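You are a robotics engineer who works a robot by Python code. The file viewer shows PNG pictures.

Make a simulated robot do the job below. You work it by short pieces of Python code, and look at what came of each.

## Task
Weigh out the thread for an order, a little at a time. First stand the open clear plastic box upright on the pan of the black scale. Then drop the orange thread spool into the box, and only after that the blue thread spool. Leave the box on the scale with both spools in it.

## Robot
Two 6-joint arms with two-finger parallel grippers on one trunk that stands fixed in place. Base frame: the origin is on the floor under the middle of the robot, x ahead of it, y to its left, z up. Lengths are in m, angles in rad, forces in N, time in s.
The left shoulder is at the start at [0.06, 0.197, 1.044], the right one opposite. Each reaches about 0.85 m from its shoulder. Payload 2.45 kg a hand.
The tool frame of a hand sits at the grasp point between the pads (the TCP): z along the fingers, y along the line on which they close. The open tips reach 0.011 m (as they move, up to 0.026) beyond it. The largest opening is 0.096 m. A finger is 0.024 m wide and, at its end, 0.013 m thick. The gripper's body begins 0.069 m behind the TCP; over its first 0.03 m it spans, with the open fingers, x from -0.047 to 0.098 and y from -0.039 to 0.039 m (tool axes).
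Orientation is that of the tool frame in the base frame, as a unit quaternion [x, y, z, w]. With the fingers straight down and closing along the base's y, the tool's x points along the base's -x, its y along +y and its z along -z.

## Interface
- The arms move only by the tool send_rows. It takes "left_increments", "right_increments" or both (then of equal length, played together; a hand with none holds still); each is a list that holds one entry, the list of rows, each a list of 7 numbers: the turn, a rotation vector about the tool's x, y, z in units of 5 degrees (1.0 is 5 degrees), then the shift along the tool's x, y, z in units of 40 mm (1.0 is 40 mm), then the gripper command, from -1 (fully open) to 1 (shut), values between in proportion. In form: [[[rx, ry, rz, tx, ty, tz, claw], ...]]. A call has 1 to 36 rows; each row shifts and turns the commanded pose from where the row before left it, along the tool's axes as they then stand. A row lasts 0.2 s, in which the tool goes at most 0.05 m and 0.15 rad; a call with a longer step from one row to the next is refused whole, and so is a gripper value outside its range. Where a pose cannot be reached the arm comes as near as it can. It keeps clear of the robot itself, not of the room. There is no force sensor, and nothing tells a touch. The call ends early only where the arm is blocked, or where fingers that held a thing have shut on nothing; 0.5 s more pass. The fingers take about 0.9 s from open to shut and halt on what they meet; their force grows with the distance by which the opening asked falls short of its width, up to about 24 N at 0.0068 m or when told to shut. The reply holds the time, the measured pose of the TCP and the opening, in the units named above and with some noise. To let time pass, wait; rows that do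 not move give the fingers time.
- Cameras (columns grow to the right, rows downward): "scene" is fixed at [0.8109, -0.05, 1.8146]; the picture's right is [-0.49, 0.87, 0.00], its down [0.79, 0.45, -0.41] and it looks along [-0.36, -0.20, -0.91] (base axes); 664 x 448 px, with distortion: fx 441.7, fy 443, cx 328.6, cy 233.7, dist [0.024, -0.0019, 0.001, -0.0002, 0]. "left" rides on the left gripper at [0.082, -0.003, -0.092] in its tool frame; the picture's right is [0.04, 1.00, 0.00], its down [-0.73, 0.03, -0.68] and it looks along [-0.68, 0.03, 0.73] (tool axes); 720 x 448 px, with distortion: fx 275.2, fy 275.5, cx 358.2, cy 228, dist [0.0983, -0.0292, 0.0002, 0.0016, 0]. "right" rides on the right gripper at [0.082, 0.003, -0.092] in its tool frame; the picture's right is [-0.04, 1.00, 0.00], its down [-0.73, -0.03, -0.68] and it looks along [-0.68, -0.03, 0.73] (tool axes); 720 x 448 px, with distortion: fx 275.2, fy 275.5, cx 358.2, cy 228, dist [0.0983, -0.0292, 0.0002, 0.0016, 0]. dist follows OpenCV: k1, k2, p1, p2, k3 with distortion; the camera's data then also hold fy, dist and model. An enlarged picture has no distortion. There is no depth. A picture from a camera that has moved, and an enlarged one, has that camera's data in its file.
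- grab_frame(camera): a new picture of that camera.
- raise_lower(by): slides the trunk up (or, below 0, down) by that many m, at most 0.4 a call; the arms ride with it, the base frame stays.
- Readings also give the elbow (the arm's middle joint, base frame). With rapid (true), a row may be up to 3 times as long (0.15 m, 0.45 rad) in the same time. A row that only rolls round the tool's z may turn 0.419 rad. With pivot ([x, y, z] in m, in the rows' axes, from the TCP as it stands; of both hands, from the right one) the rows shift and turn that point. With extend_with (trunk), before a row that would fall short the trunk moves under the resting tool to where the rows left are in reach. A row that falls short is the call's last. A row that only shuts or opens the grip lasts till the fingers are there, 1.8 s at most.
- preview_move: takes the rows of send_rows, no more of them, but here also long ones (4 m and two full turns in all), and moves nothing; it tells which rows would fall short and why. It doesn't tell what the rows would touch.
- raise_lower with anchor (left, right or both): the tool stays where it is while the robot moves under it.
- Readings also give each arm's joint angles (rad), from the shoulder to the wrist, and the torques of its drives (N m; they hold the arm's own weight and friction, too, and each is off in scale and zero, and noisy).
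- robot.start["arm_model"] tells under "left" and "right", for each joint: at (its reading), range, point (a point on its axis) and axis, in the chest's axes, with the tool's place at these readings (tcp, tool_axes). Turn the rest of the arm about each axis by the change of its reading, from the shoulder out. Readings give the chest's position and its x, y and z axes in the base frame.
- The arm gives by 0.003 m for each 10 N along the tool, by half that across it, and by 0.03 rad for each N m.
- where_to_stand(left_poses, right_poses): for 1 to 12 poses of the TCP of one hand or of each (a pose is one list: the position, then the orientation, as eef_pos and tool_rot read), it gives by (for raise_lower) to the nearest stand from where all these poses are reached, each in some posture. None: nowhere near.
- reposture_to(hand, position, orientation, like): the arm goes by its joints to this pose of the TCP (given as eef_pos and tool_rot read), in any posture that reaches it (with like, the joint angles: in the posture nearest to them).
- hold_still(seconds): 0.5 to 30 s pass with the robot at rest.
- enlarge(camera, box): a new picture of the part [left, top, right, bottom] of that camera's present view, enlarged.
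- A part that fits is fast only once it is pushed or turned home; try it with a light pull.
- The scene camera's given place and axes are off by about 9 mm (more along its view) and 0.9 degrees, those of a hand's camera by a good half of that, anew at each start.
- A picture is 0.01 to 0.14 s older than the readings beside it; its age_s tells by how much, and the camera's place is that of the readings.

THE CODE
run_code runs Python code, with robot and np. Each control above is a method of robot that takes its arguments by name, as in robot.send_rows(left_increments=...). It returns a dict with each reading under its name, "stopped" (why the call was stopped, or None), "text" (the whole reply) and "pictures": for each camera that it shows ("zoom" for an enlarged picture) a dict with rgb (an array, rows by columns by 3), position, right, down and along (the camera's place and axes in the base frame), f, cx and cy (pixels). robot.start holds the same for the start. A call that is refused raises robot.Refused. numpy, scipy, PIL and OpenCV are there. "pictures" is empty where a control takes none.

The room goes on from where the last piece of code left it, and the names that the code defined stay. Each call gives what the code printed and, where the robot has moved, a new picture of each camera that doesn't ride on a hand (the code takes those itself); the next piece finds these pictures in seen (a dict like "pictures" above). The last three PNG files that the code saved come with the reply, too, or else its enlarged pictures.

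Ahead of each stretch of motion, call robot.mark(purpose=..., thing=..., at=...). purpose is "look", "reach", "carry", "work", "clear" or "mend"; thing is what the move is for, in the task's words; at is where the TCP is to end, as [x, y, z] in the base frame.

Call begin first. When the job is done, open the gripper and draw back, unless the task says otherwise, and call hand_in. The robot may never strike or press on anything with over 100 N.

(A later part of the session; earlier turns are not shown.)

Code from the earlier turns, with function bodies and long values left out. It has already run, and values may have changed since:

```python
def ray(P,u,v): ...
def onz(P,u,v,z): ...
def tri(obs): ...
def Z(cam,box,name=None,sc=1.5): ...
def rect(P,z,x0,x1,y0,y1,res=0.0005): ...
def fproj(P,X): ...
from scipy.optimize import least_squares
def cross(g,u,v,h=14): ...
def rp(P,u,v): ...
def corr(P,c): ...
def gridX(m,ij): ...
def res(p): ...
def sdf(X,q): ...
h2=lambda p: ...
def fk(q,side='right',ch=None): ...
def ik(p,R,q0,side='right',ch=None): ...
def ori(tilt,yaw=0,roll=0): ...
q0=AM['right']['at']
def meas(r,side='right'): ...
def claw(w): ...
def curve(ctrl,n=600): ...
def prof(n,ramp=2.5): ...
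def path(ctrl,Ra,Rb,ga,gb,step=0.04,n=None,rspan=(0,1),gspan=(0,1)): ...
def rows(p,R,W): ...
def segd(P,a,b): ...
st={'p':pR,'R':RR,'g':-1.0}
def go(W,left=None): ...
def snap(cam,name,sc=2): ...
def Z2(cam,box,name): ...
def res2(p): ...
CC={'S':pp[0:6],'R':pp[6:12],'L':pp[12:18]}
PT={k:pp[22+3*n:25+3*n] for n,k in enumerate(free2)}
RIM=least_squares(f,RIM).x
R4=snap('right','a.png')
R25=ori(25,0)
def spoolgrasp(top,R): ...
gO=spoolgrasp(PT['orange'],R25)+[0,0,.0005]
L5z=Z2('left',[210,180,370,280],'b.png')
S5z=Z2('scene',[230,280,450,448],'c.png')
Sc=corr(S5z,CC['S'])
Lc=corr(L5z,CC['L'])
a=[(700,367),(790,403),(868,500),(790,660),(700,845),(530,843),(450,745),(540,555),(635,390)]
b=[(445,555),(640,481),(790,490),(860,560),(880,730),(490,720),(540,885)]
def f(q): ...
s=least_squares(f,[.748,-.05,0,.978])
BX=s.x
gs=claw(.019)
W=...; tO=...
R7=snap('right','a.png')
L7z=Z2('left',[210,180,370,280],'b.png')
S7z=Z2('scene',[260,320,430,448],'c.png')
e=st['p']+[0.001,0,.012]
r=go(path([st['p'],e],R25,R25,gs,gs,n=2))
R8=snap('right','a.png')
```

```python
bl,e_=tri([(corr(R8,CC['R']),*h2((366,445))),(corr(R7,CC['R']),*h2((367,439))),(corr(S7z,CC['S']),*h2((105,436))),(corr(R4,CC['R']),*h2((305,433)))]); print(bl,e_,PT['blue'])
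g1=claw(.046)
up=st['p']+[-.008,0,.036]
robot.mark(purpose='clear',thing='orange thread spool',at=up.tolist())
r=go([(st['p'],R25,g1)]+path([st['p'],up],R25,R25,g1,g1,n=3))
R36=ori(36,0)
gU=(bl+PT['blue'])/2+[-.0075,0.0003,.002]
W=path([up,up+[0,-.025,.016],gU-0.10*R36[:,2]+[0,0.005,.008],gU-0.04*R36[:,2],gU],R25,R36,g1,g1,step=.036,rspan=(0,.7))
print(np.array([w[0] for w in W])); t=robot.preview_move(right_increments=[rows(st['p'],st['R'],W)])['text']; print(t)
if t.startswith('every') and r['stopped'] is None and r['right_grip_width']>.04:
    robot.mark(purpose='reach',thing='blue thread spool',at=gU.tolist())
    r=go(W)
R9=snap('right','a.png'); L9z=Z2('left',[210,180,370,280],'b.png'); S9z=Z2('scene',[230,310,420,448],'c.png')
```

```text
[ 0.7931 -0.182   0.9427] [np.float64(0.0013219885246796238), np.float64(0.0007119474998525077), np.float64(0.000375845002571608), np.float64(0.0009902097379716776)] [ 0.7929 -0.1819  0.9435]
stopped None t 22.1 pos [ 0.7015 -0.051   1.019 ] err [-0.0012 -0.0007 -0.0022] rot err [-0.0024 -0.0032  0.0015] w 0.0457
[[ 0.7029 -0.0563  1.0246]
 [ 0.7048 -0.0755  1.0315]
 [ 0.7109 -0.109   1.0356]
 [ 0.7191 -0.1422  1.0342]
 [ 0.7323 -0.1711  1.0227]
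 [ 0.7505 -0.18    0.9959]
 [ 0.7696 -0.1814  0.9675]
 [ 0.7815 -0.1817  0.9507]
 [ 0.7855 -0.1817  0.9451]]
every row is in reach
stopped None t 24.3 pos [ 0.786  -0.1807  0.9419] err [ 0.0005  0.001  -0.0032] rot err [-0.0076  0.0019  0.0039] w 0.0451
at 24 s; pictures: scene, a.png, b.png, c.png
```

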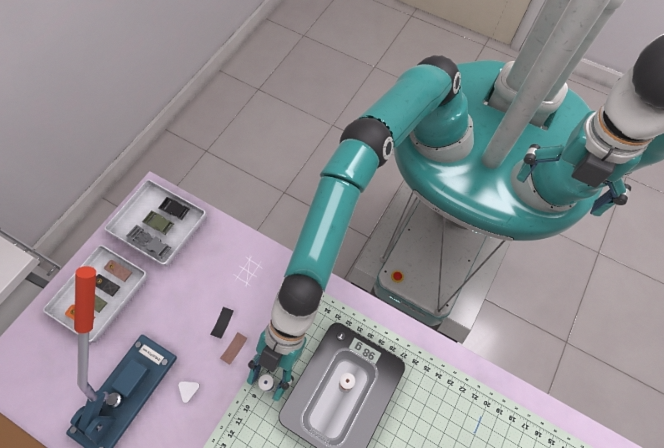

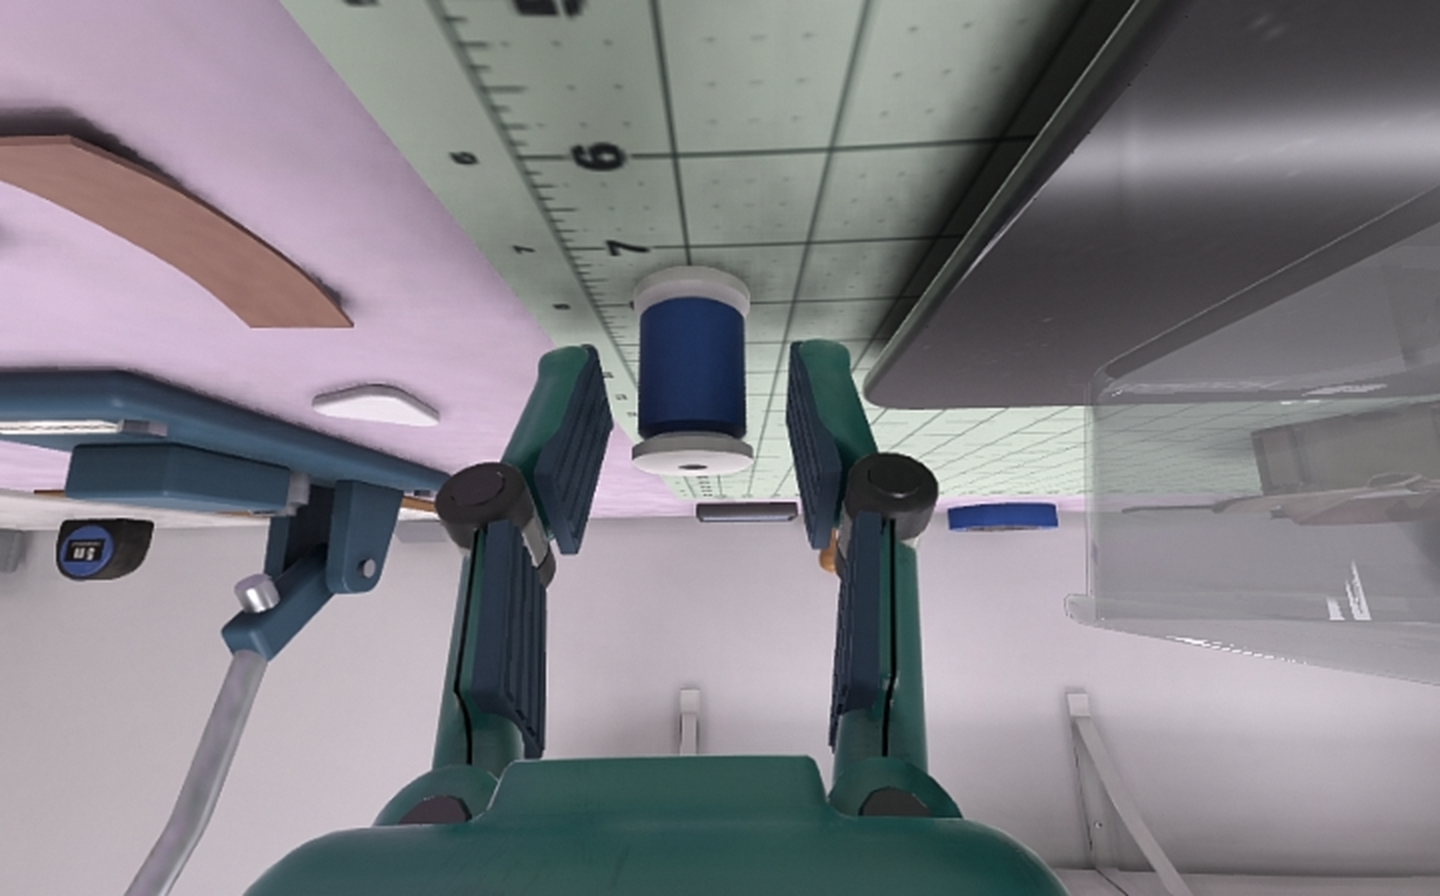

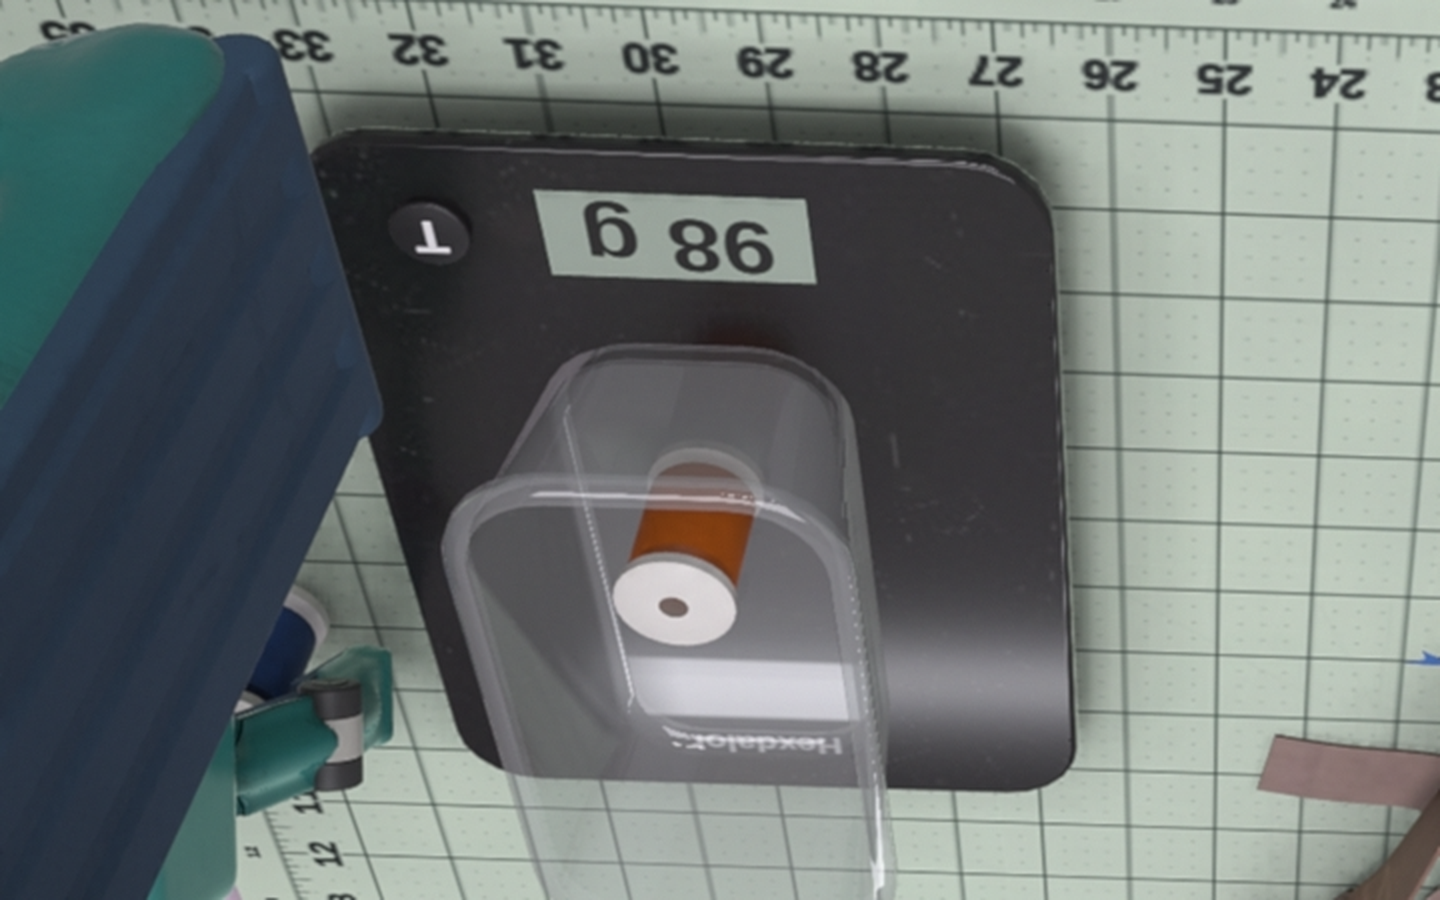

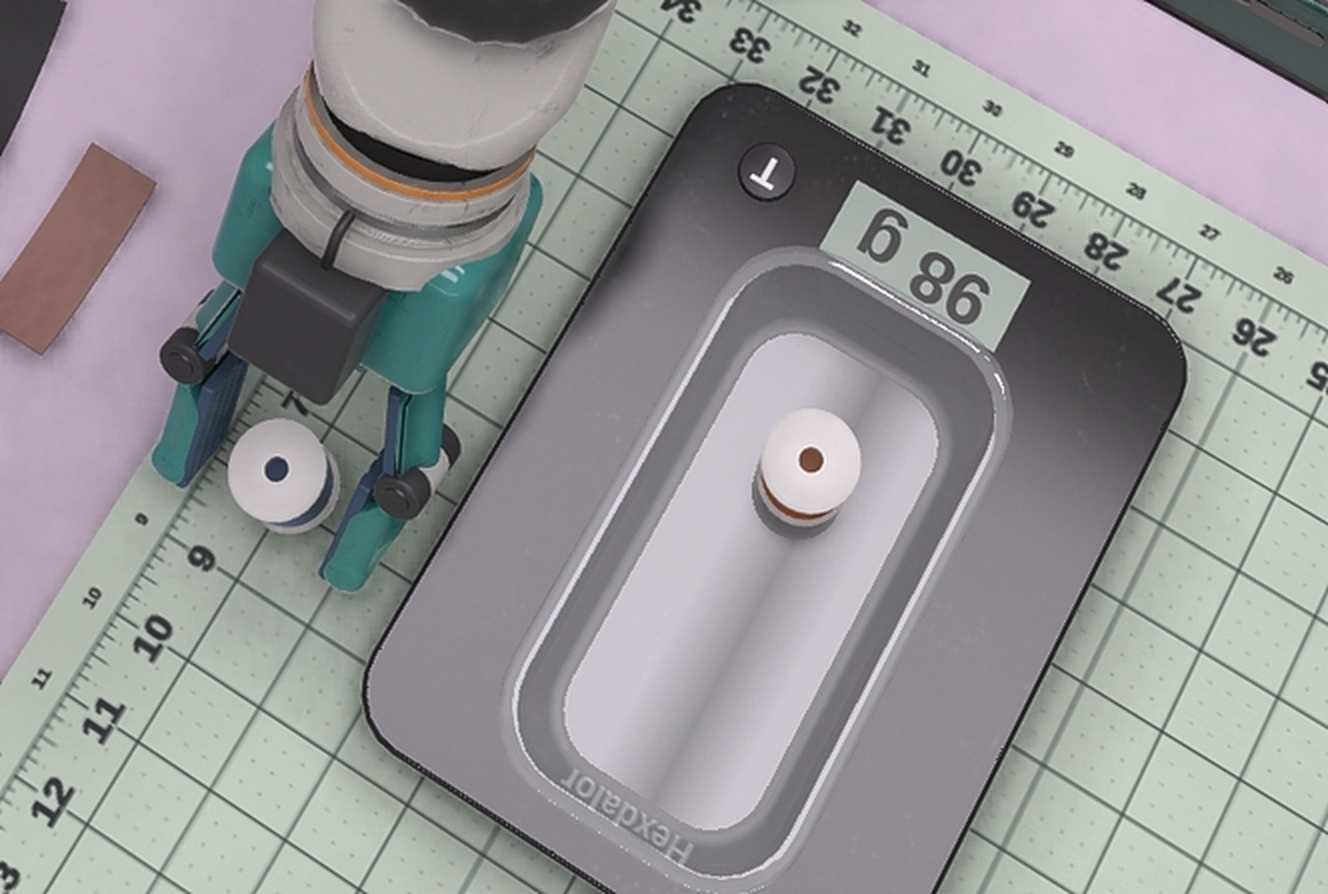

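```python
r=go([(st['p'],R36,1.0),(st['p'],R36,1.0)])
R10=snap('right','c.png')
tU=np.array([.7535,-.0510,.974])
if .022<r['right_grip_width']<.031:
    W=path([gU,gU+[-.012,0,.07],[.755,-.135,1.060],[.746,-.051,1.060],[tU[0],tU[1],1.015],[tU[0],tU[1],.997]],R36,R36,1,1,step=.03)
    print(np.array([w[0] for w in W])); t=robot.preview_move(right_increments=[rows(st['p'],st['R'],W)])['text']; print(t)
    print([round(ik(w[0],w[1],q0)[0][3],2) for w in W])
    if t.startswith('every'):
        robot.mark(purpose='carry',thing='blue thread spool',at=tU.tolist())
        r=go(W)
R11=snap('right','a.png'); L11z=Z2('left',[210,180,370,280],'b.png')
```

```text
stopped None t 25.2 pos [ 0.7882 -0.1811  0.9422] err [ 0.0027  0.0006 -0.0029] rot err [-0.0069  0.0019  0.002 ] w 0.0271
[[ 0.7845 -0.1816  0.9506]
 [ 0.7816 -0.181   0.9669]
 [ 0.7762 -0.1779  0.994 ]
 [ 0.77   -0.1702  1.0198]
 [ 0.7628 -0.1544  1.0411]
 [ 0.7563 -0.1309  1.0542]
 [ 0.7518 -0.1042  1.0596]
 [ 0.7489 -0.0766  1.0589]
 [ 0.7485 -0.053   1.0463]
 [ 0.7523 -0.051   1.0192]
 [ 0.7534 -0.051   1.0025]
 [ 0.7535 -0.051   0.997 ]]
every row is in reach
[np.float64(0.79), np.float64(0.79), np.float64(0.79), np.float64(0.79), np.float64(0.79), np.float64(0.79), np.float64(0.78), np.float64(0.75), np.float64(0.74), np.float64(0.79), np.float64(0.82), np.float64(0.83)]
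stopped None t 28.0 pos [ 0.7538 -0.0526  0.9932] err [ 0.0003 -0.0016 -0.0038] rot err [-0.0069  0.0019  0.002 ] w 0.0271
at 28 s; pictures: scene, c.png, a.png, b.png
```

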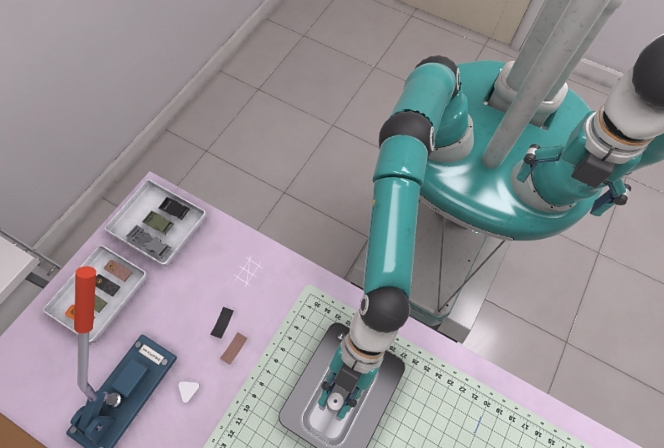

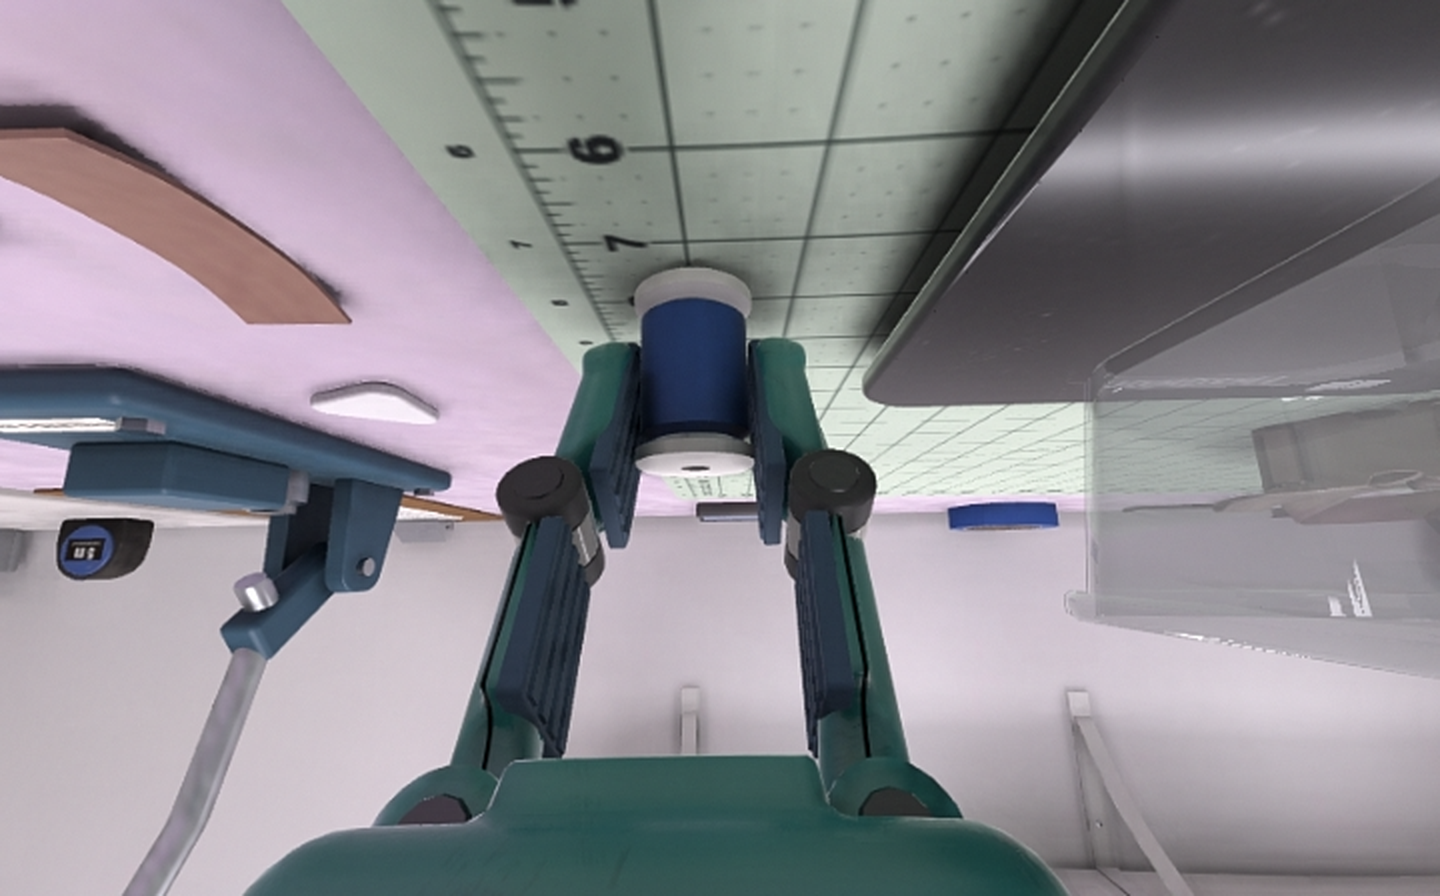

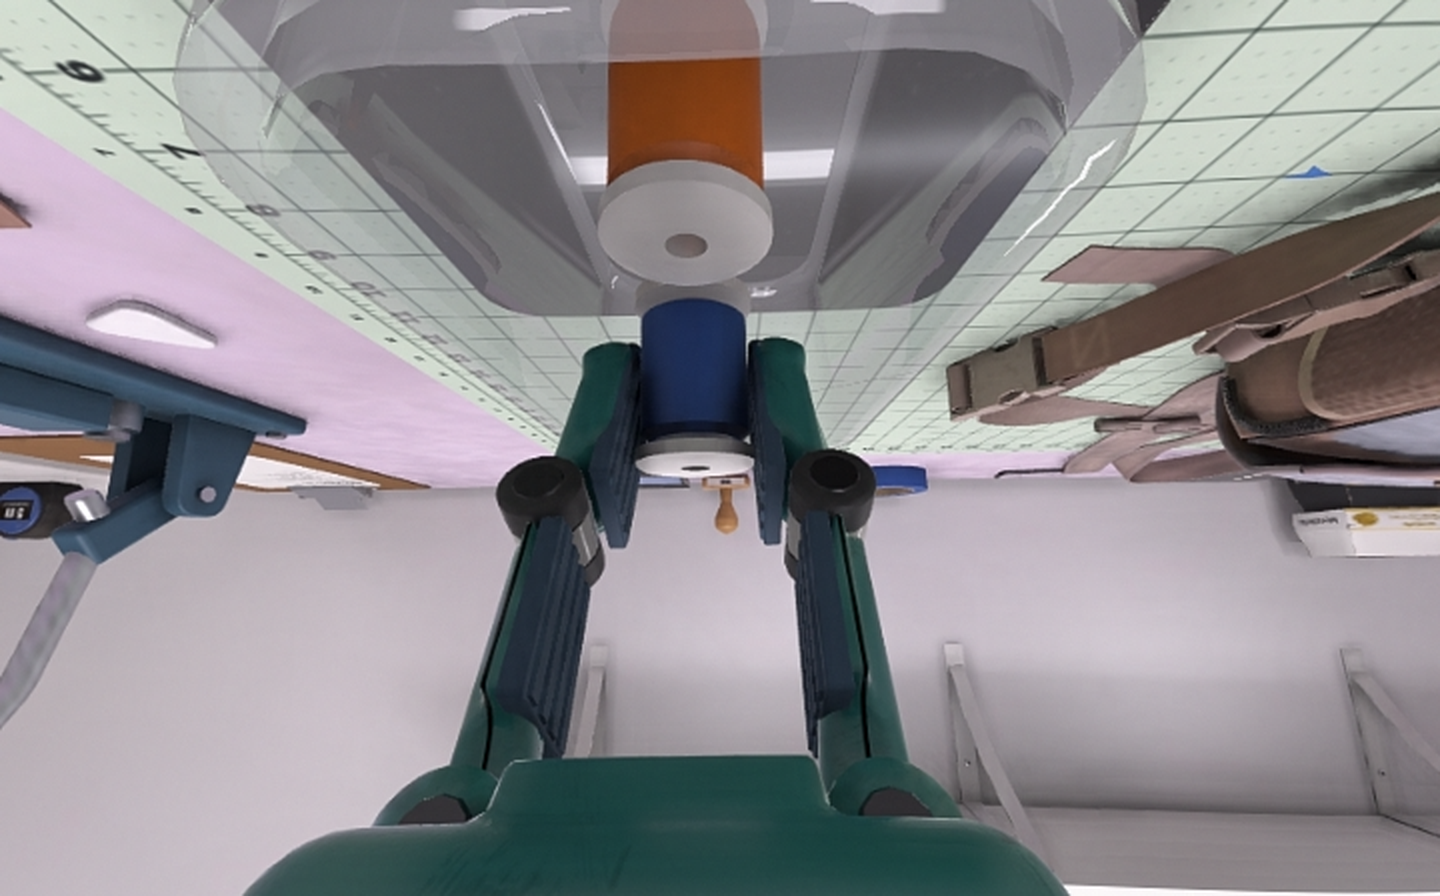

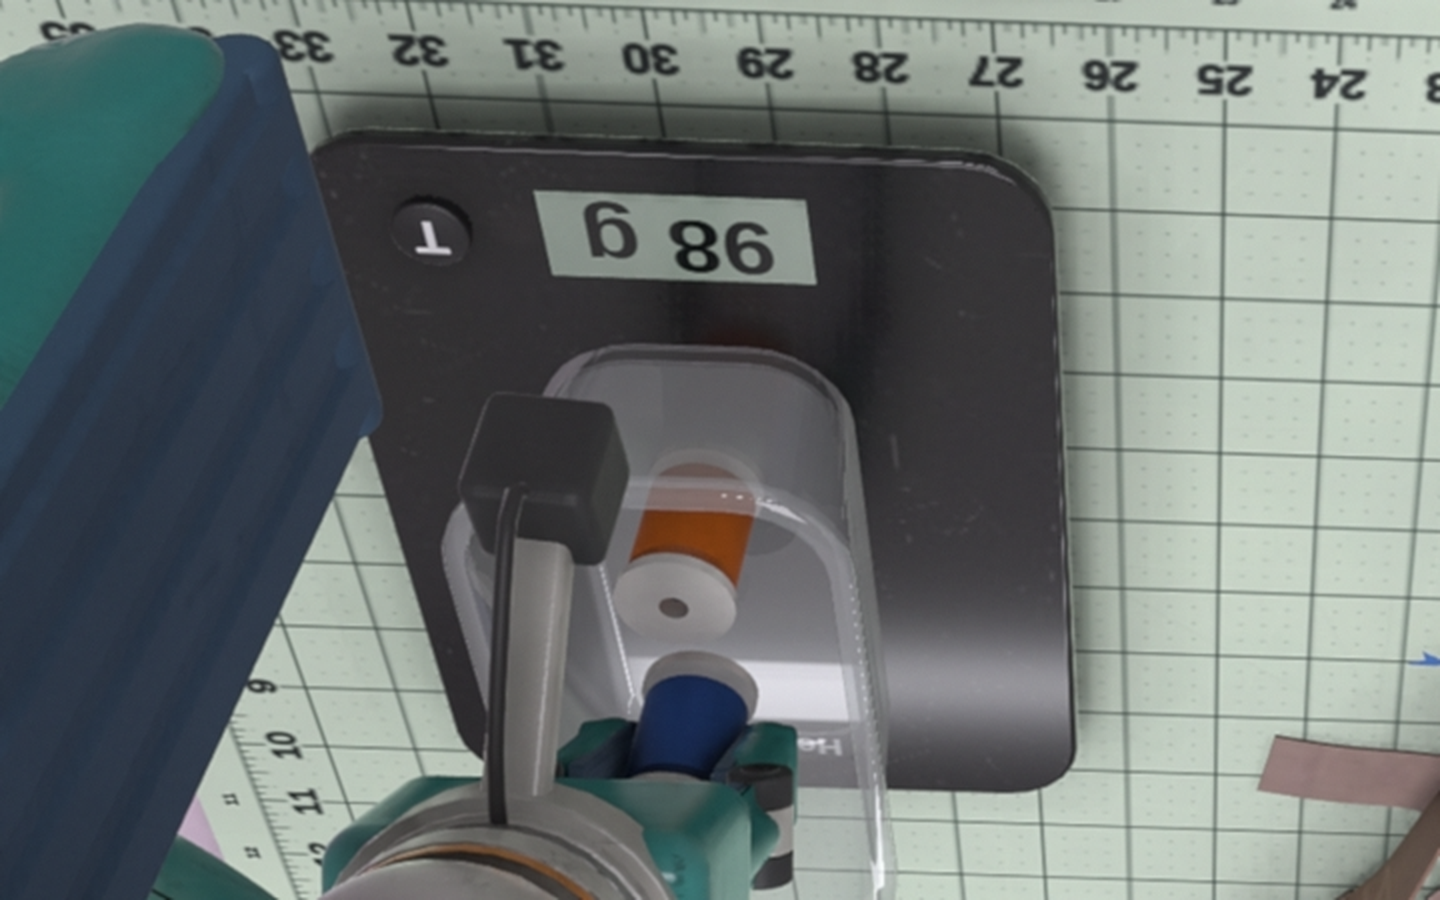

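```python
tU=np.array([.7535,-.0506,.974])
r=go(path([st['p'],tU],R36,R36,1,1,n=3))
g2=claw(.038); fin=np.array([.645,-.075,1.105])
if r['stopped'] is None and meas(r)[0][2]<tU[2]:
    robot.mark(purpose='clear',thing='blue thread spool',at=fin.tolist())
    r=go([(st['p'],R36,g2)])
R12=snap('right','a.png'); L12z=Z2('left',[210,180,370,280],'b.png')
```

```text
stopped None t 29.3 pos [ 0.7538 -0.0512  0.9703] err [ 0.0003 -0.0006 -0.0037] rot err [-0.0069  0.0019  0.002 ] w 0.0271
stopped None t 29.8 pos [ 0.7534 -0.0517  0.9701] err [-0.0001 -0.0011 -0.0039] rot err [-0.0031 -0.0019  0.0032] w 0.0374
at 30 s; pictures: scene, a.png, b.png
```

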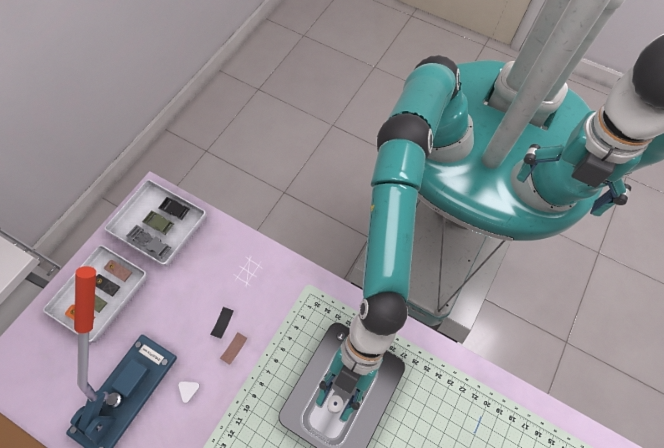

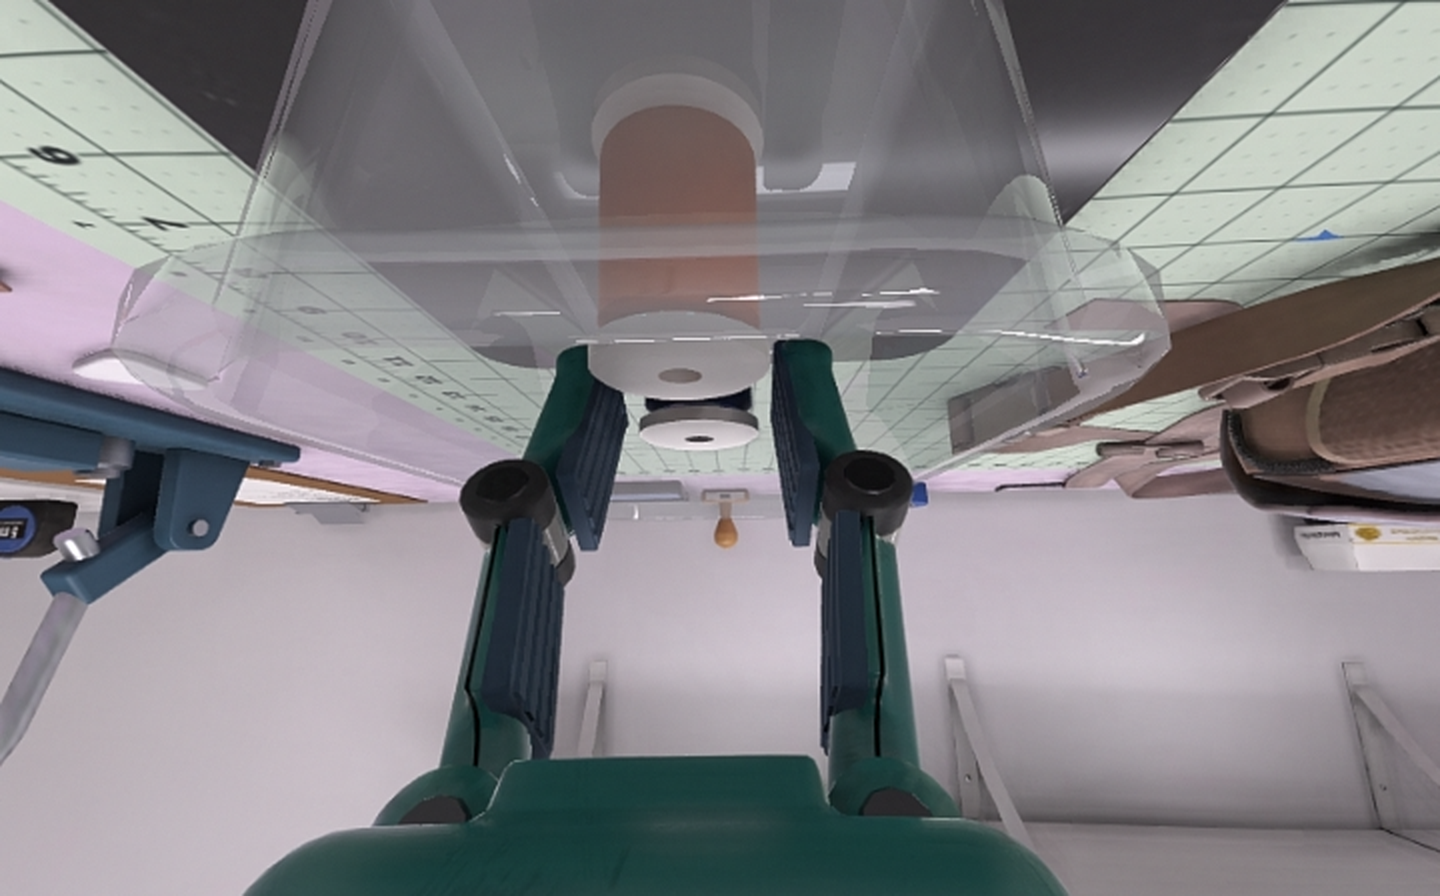

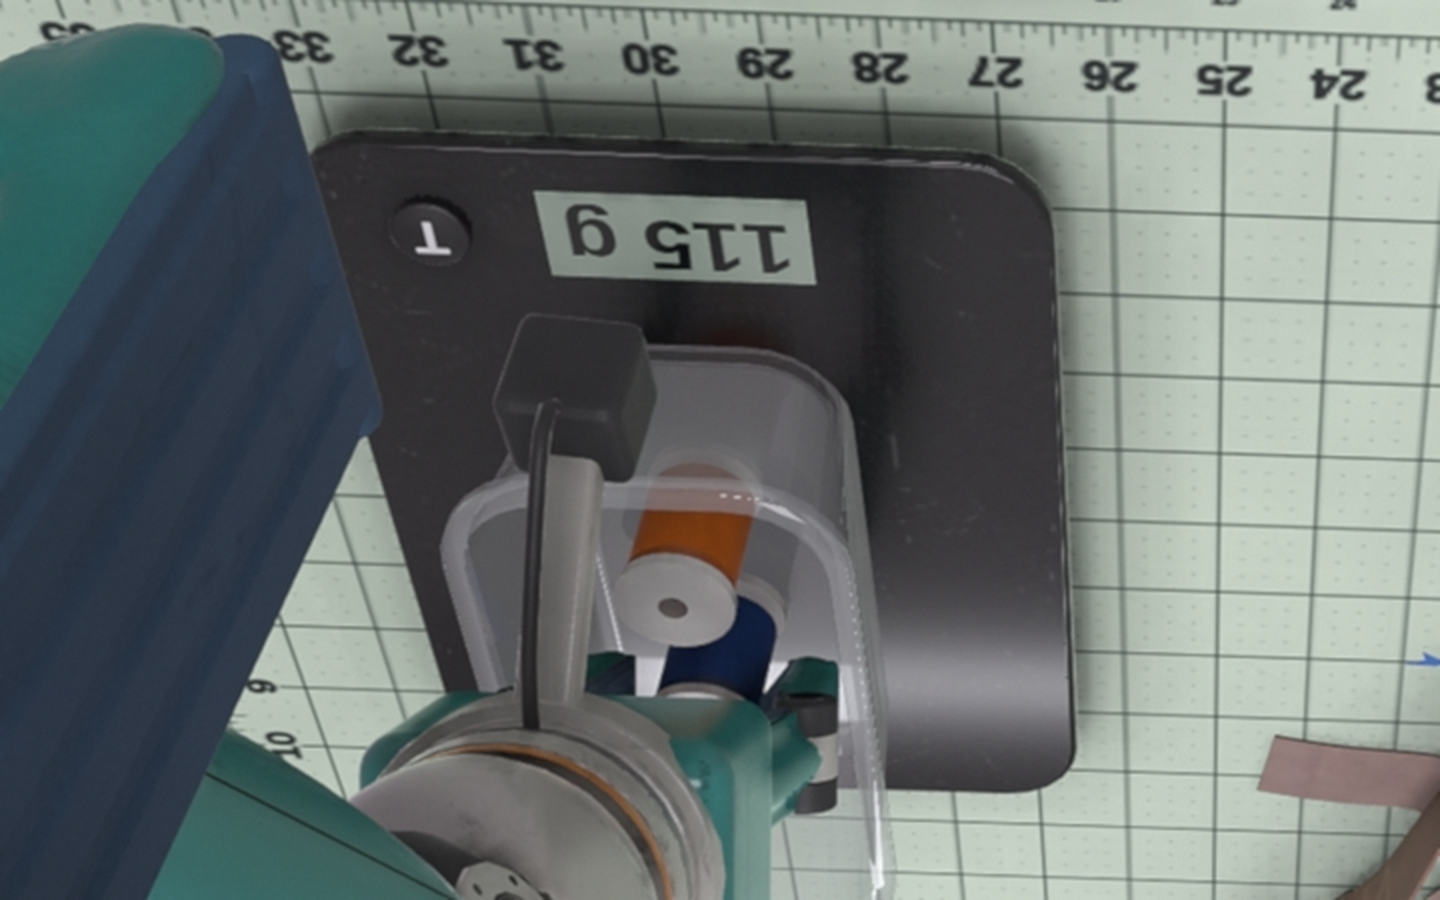

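```python
fin=np.array([.63,-.12,1.115])
W=path([tU,tU+[-.008,0,.03],tU+[-.022,0,.075],fin],R36,R36,g2,-1,step=.04,gspan=(.33,1))
t=robot.preview_move(right_increments=[rows(st['p'],st['R'],W)])['text']; print(t)
if t.startswith('every'):
    robot.mark(purpose='clear',thing='blue thread spool',at=fin.tolist())
    r=go(W)
R13=snap('right','a.png'); L13z=Z2('left',[210,180,370,290],'b.png'); S13z=Z2('scene',[230,310,420,448],'c.png')
```

```text
every row is in reach
stopped None t 31.8 pos [ 0.6282 -0.1223  1.1106] err [-0.0018 -0.0023 -0.0044] rot err [-0.005   0.0019  0.0026] w 0.096
at 32 s; pictures: scene, a.png, b.png, c.png
```

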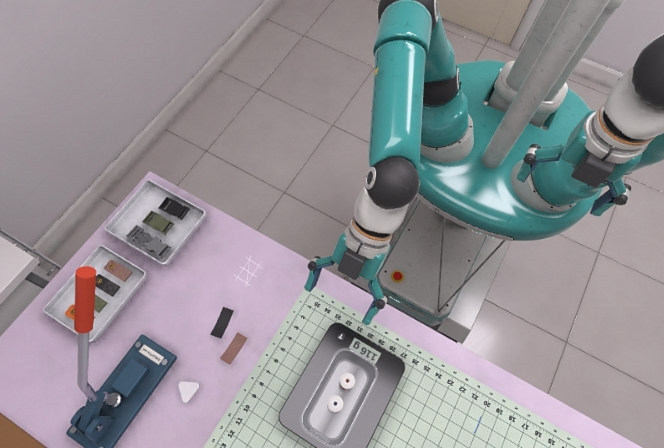

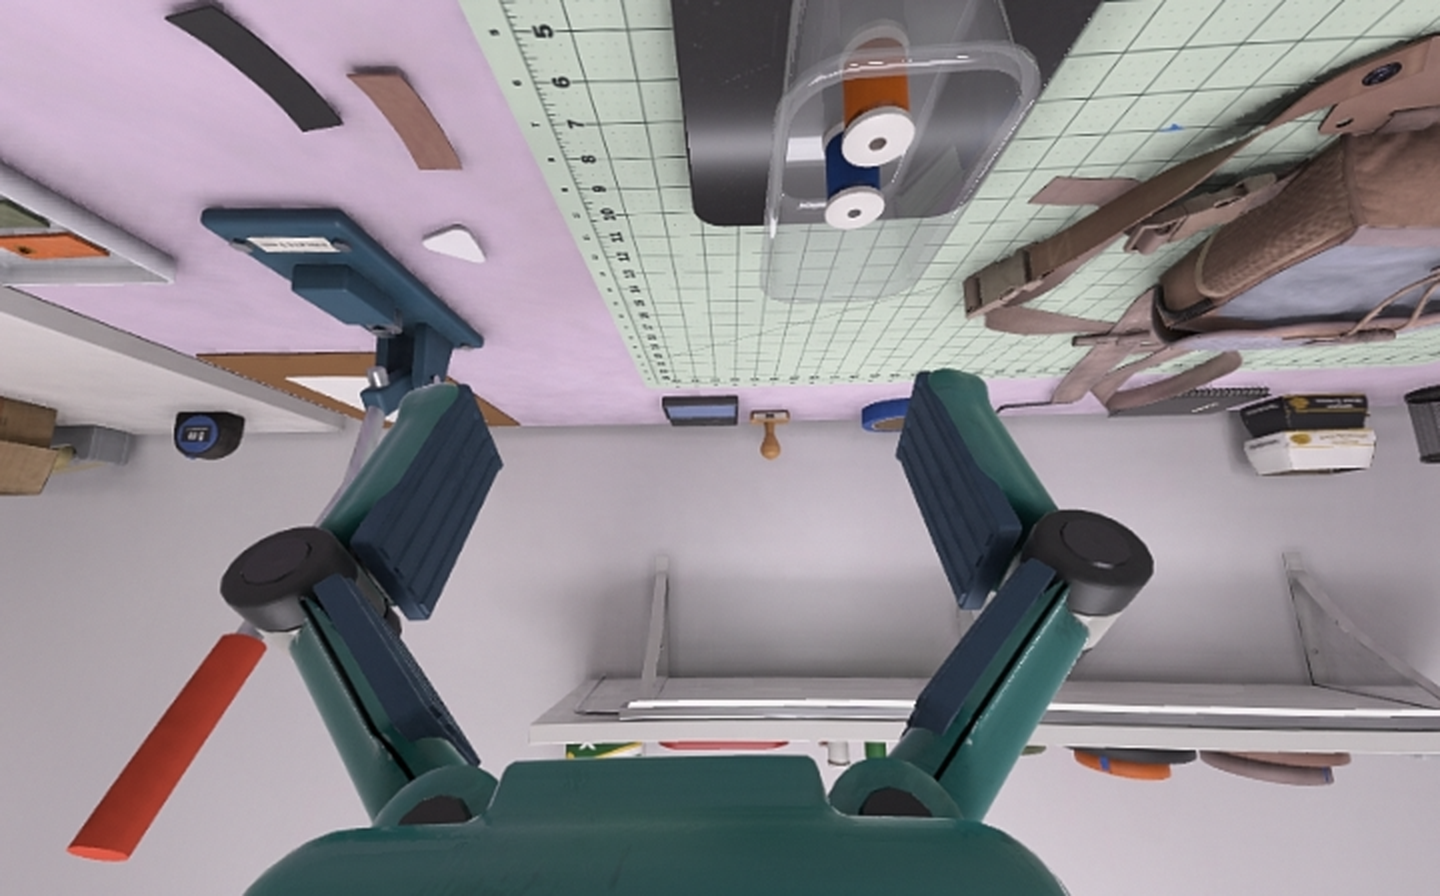

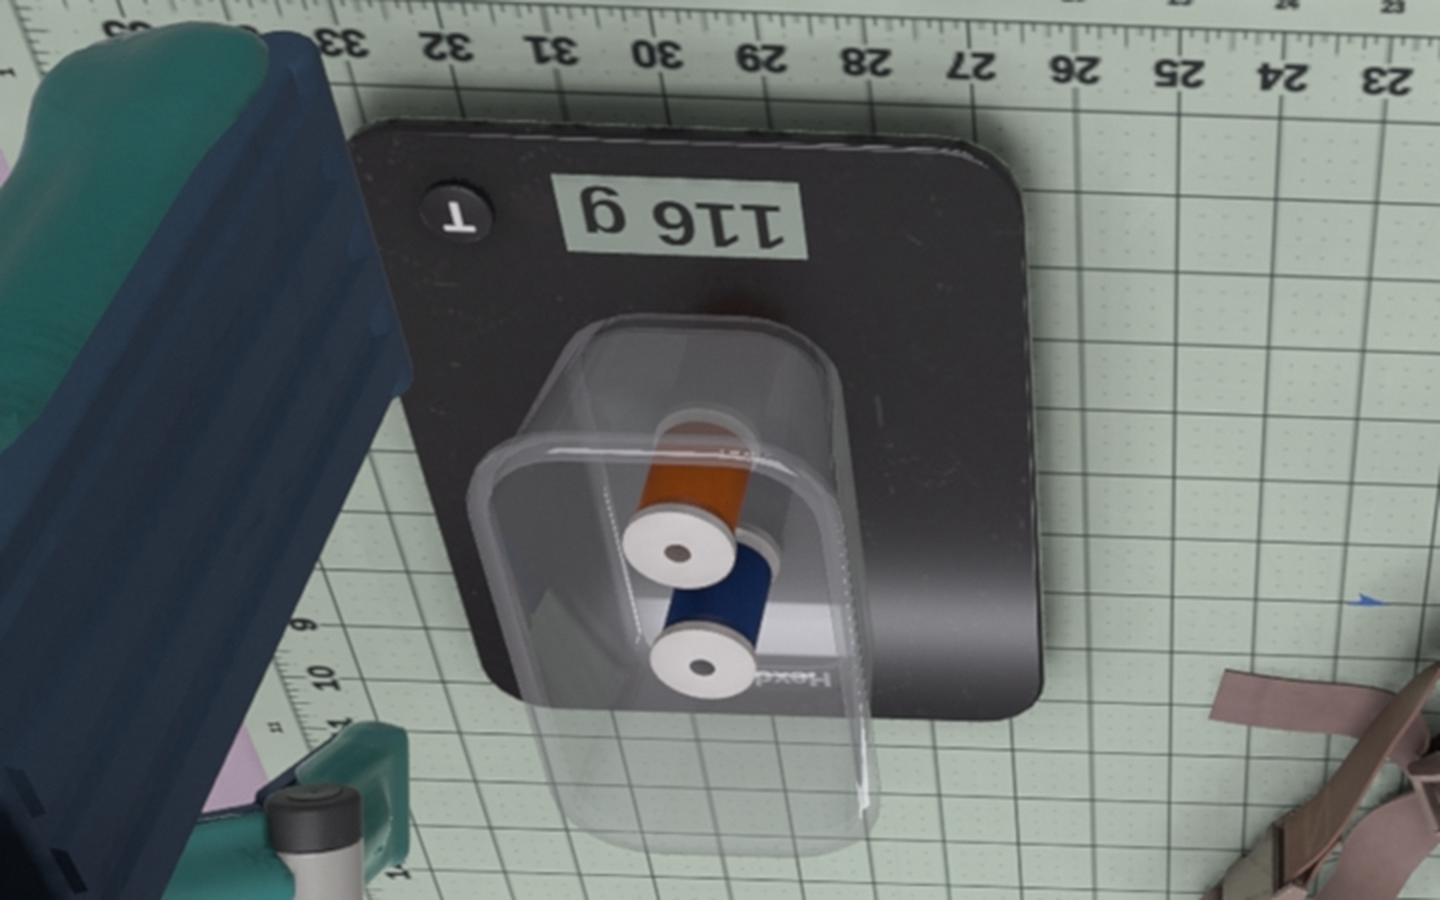

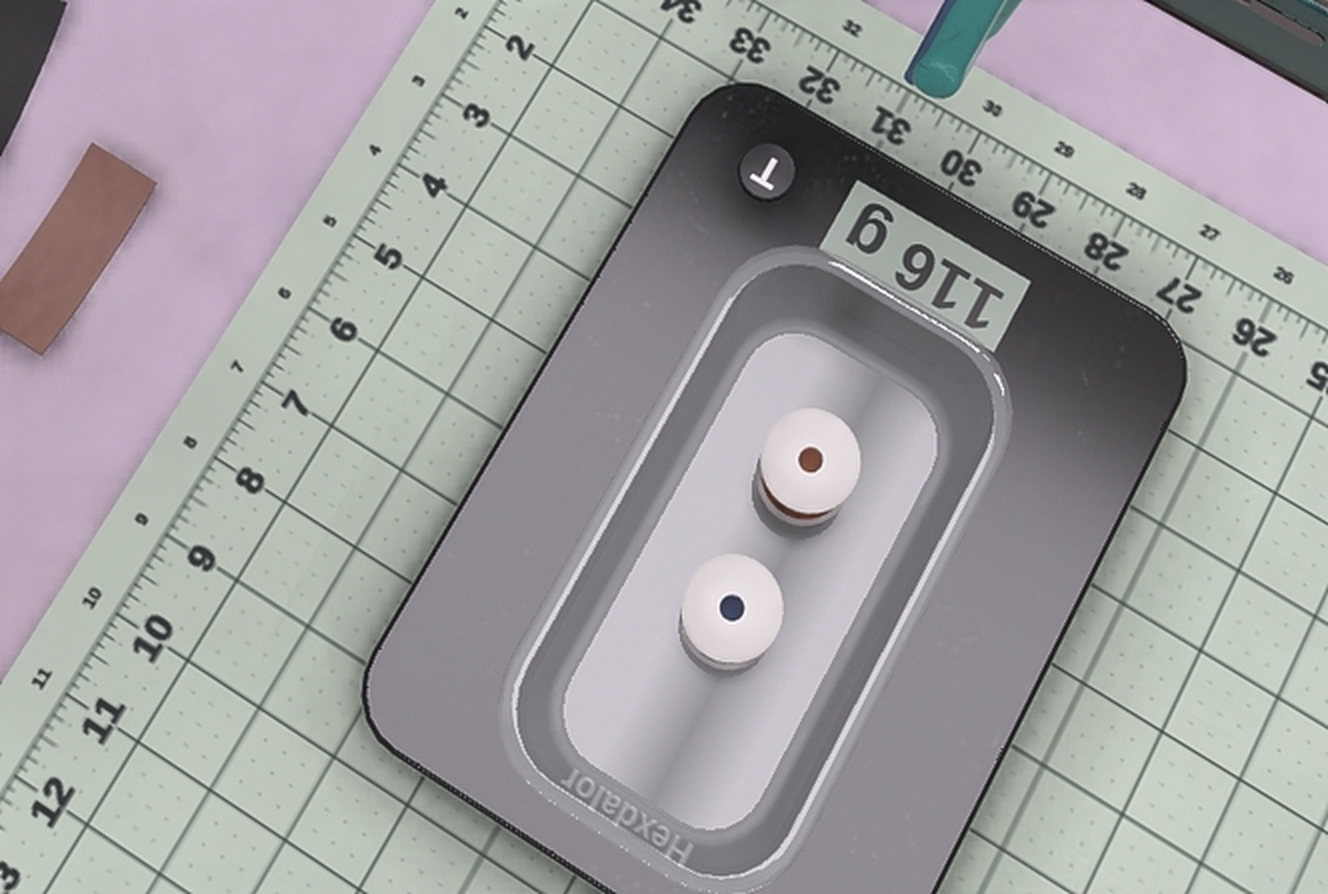

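Request:
hand_in()

```text
Handed in.
```

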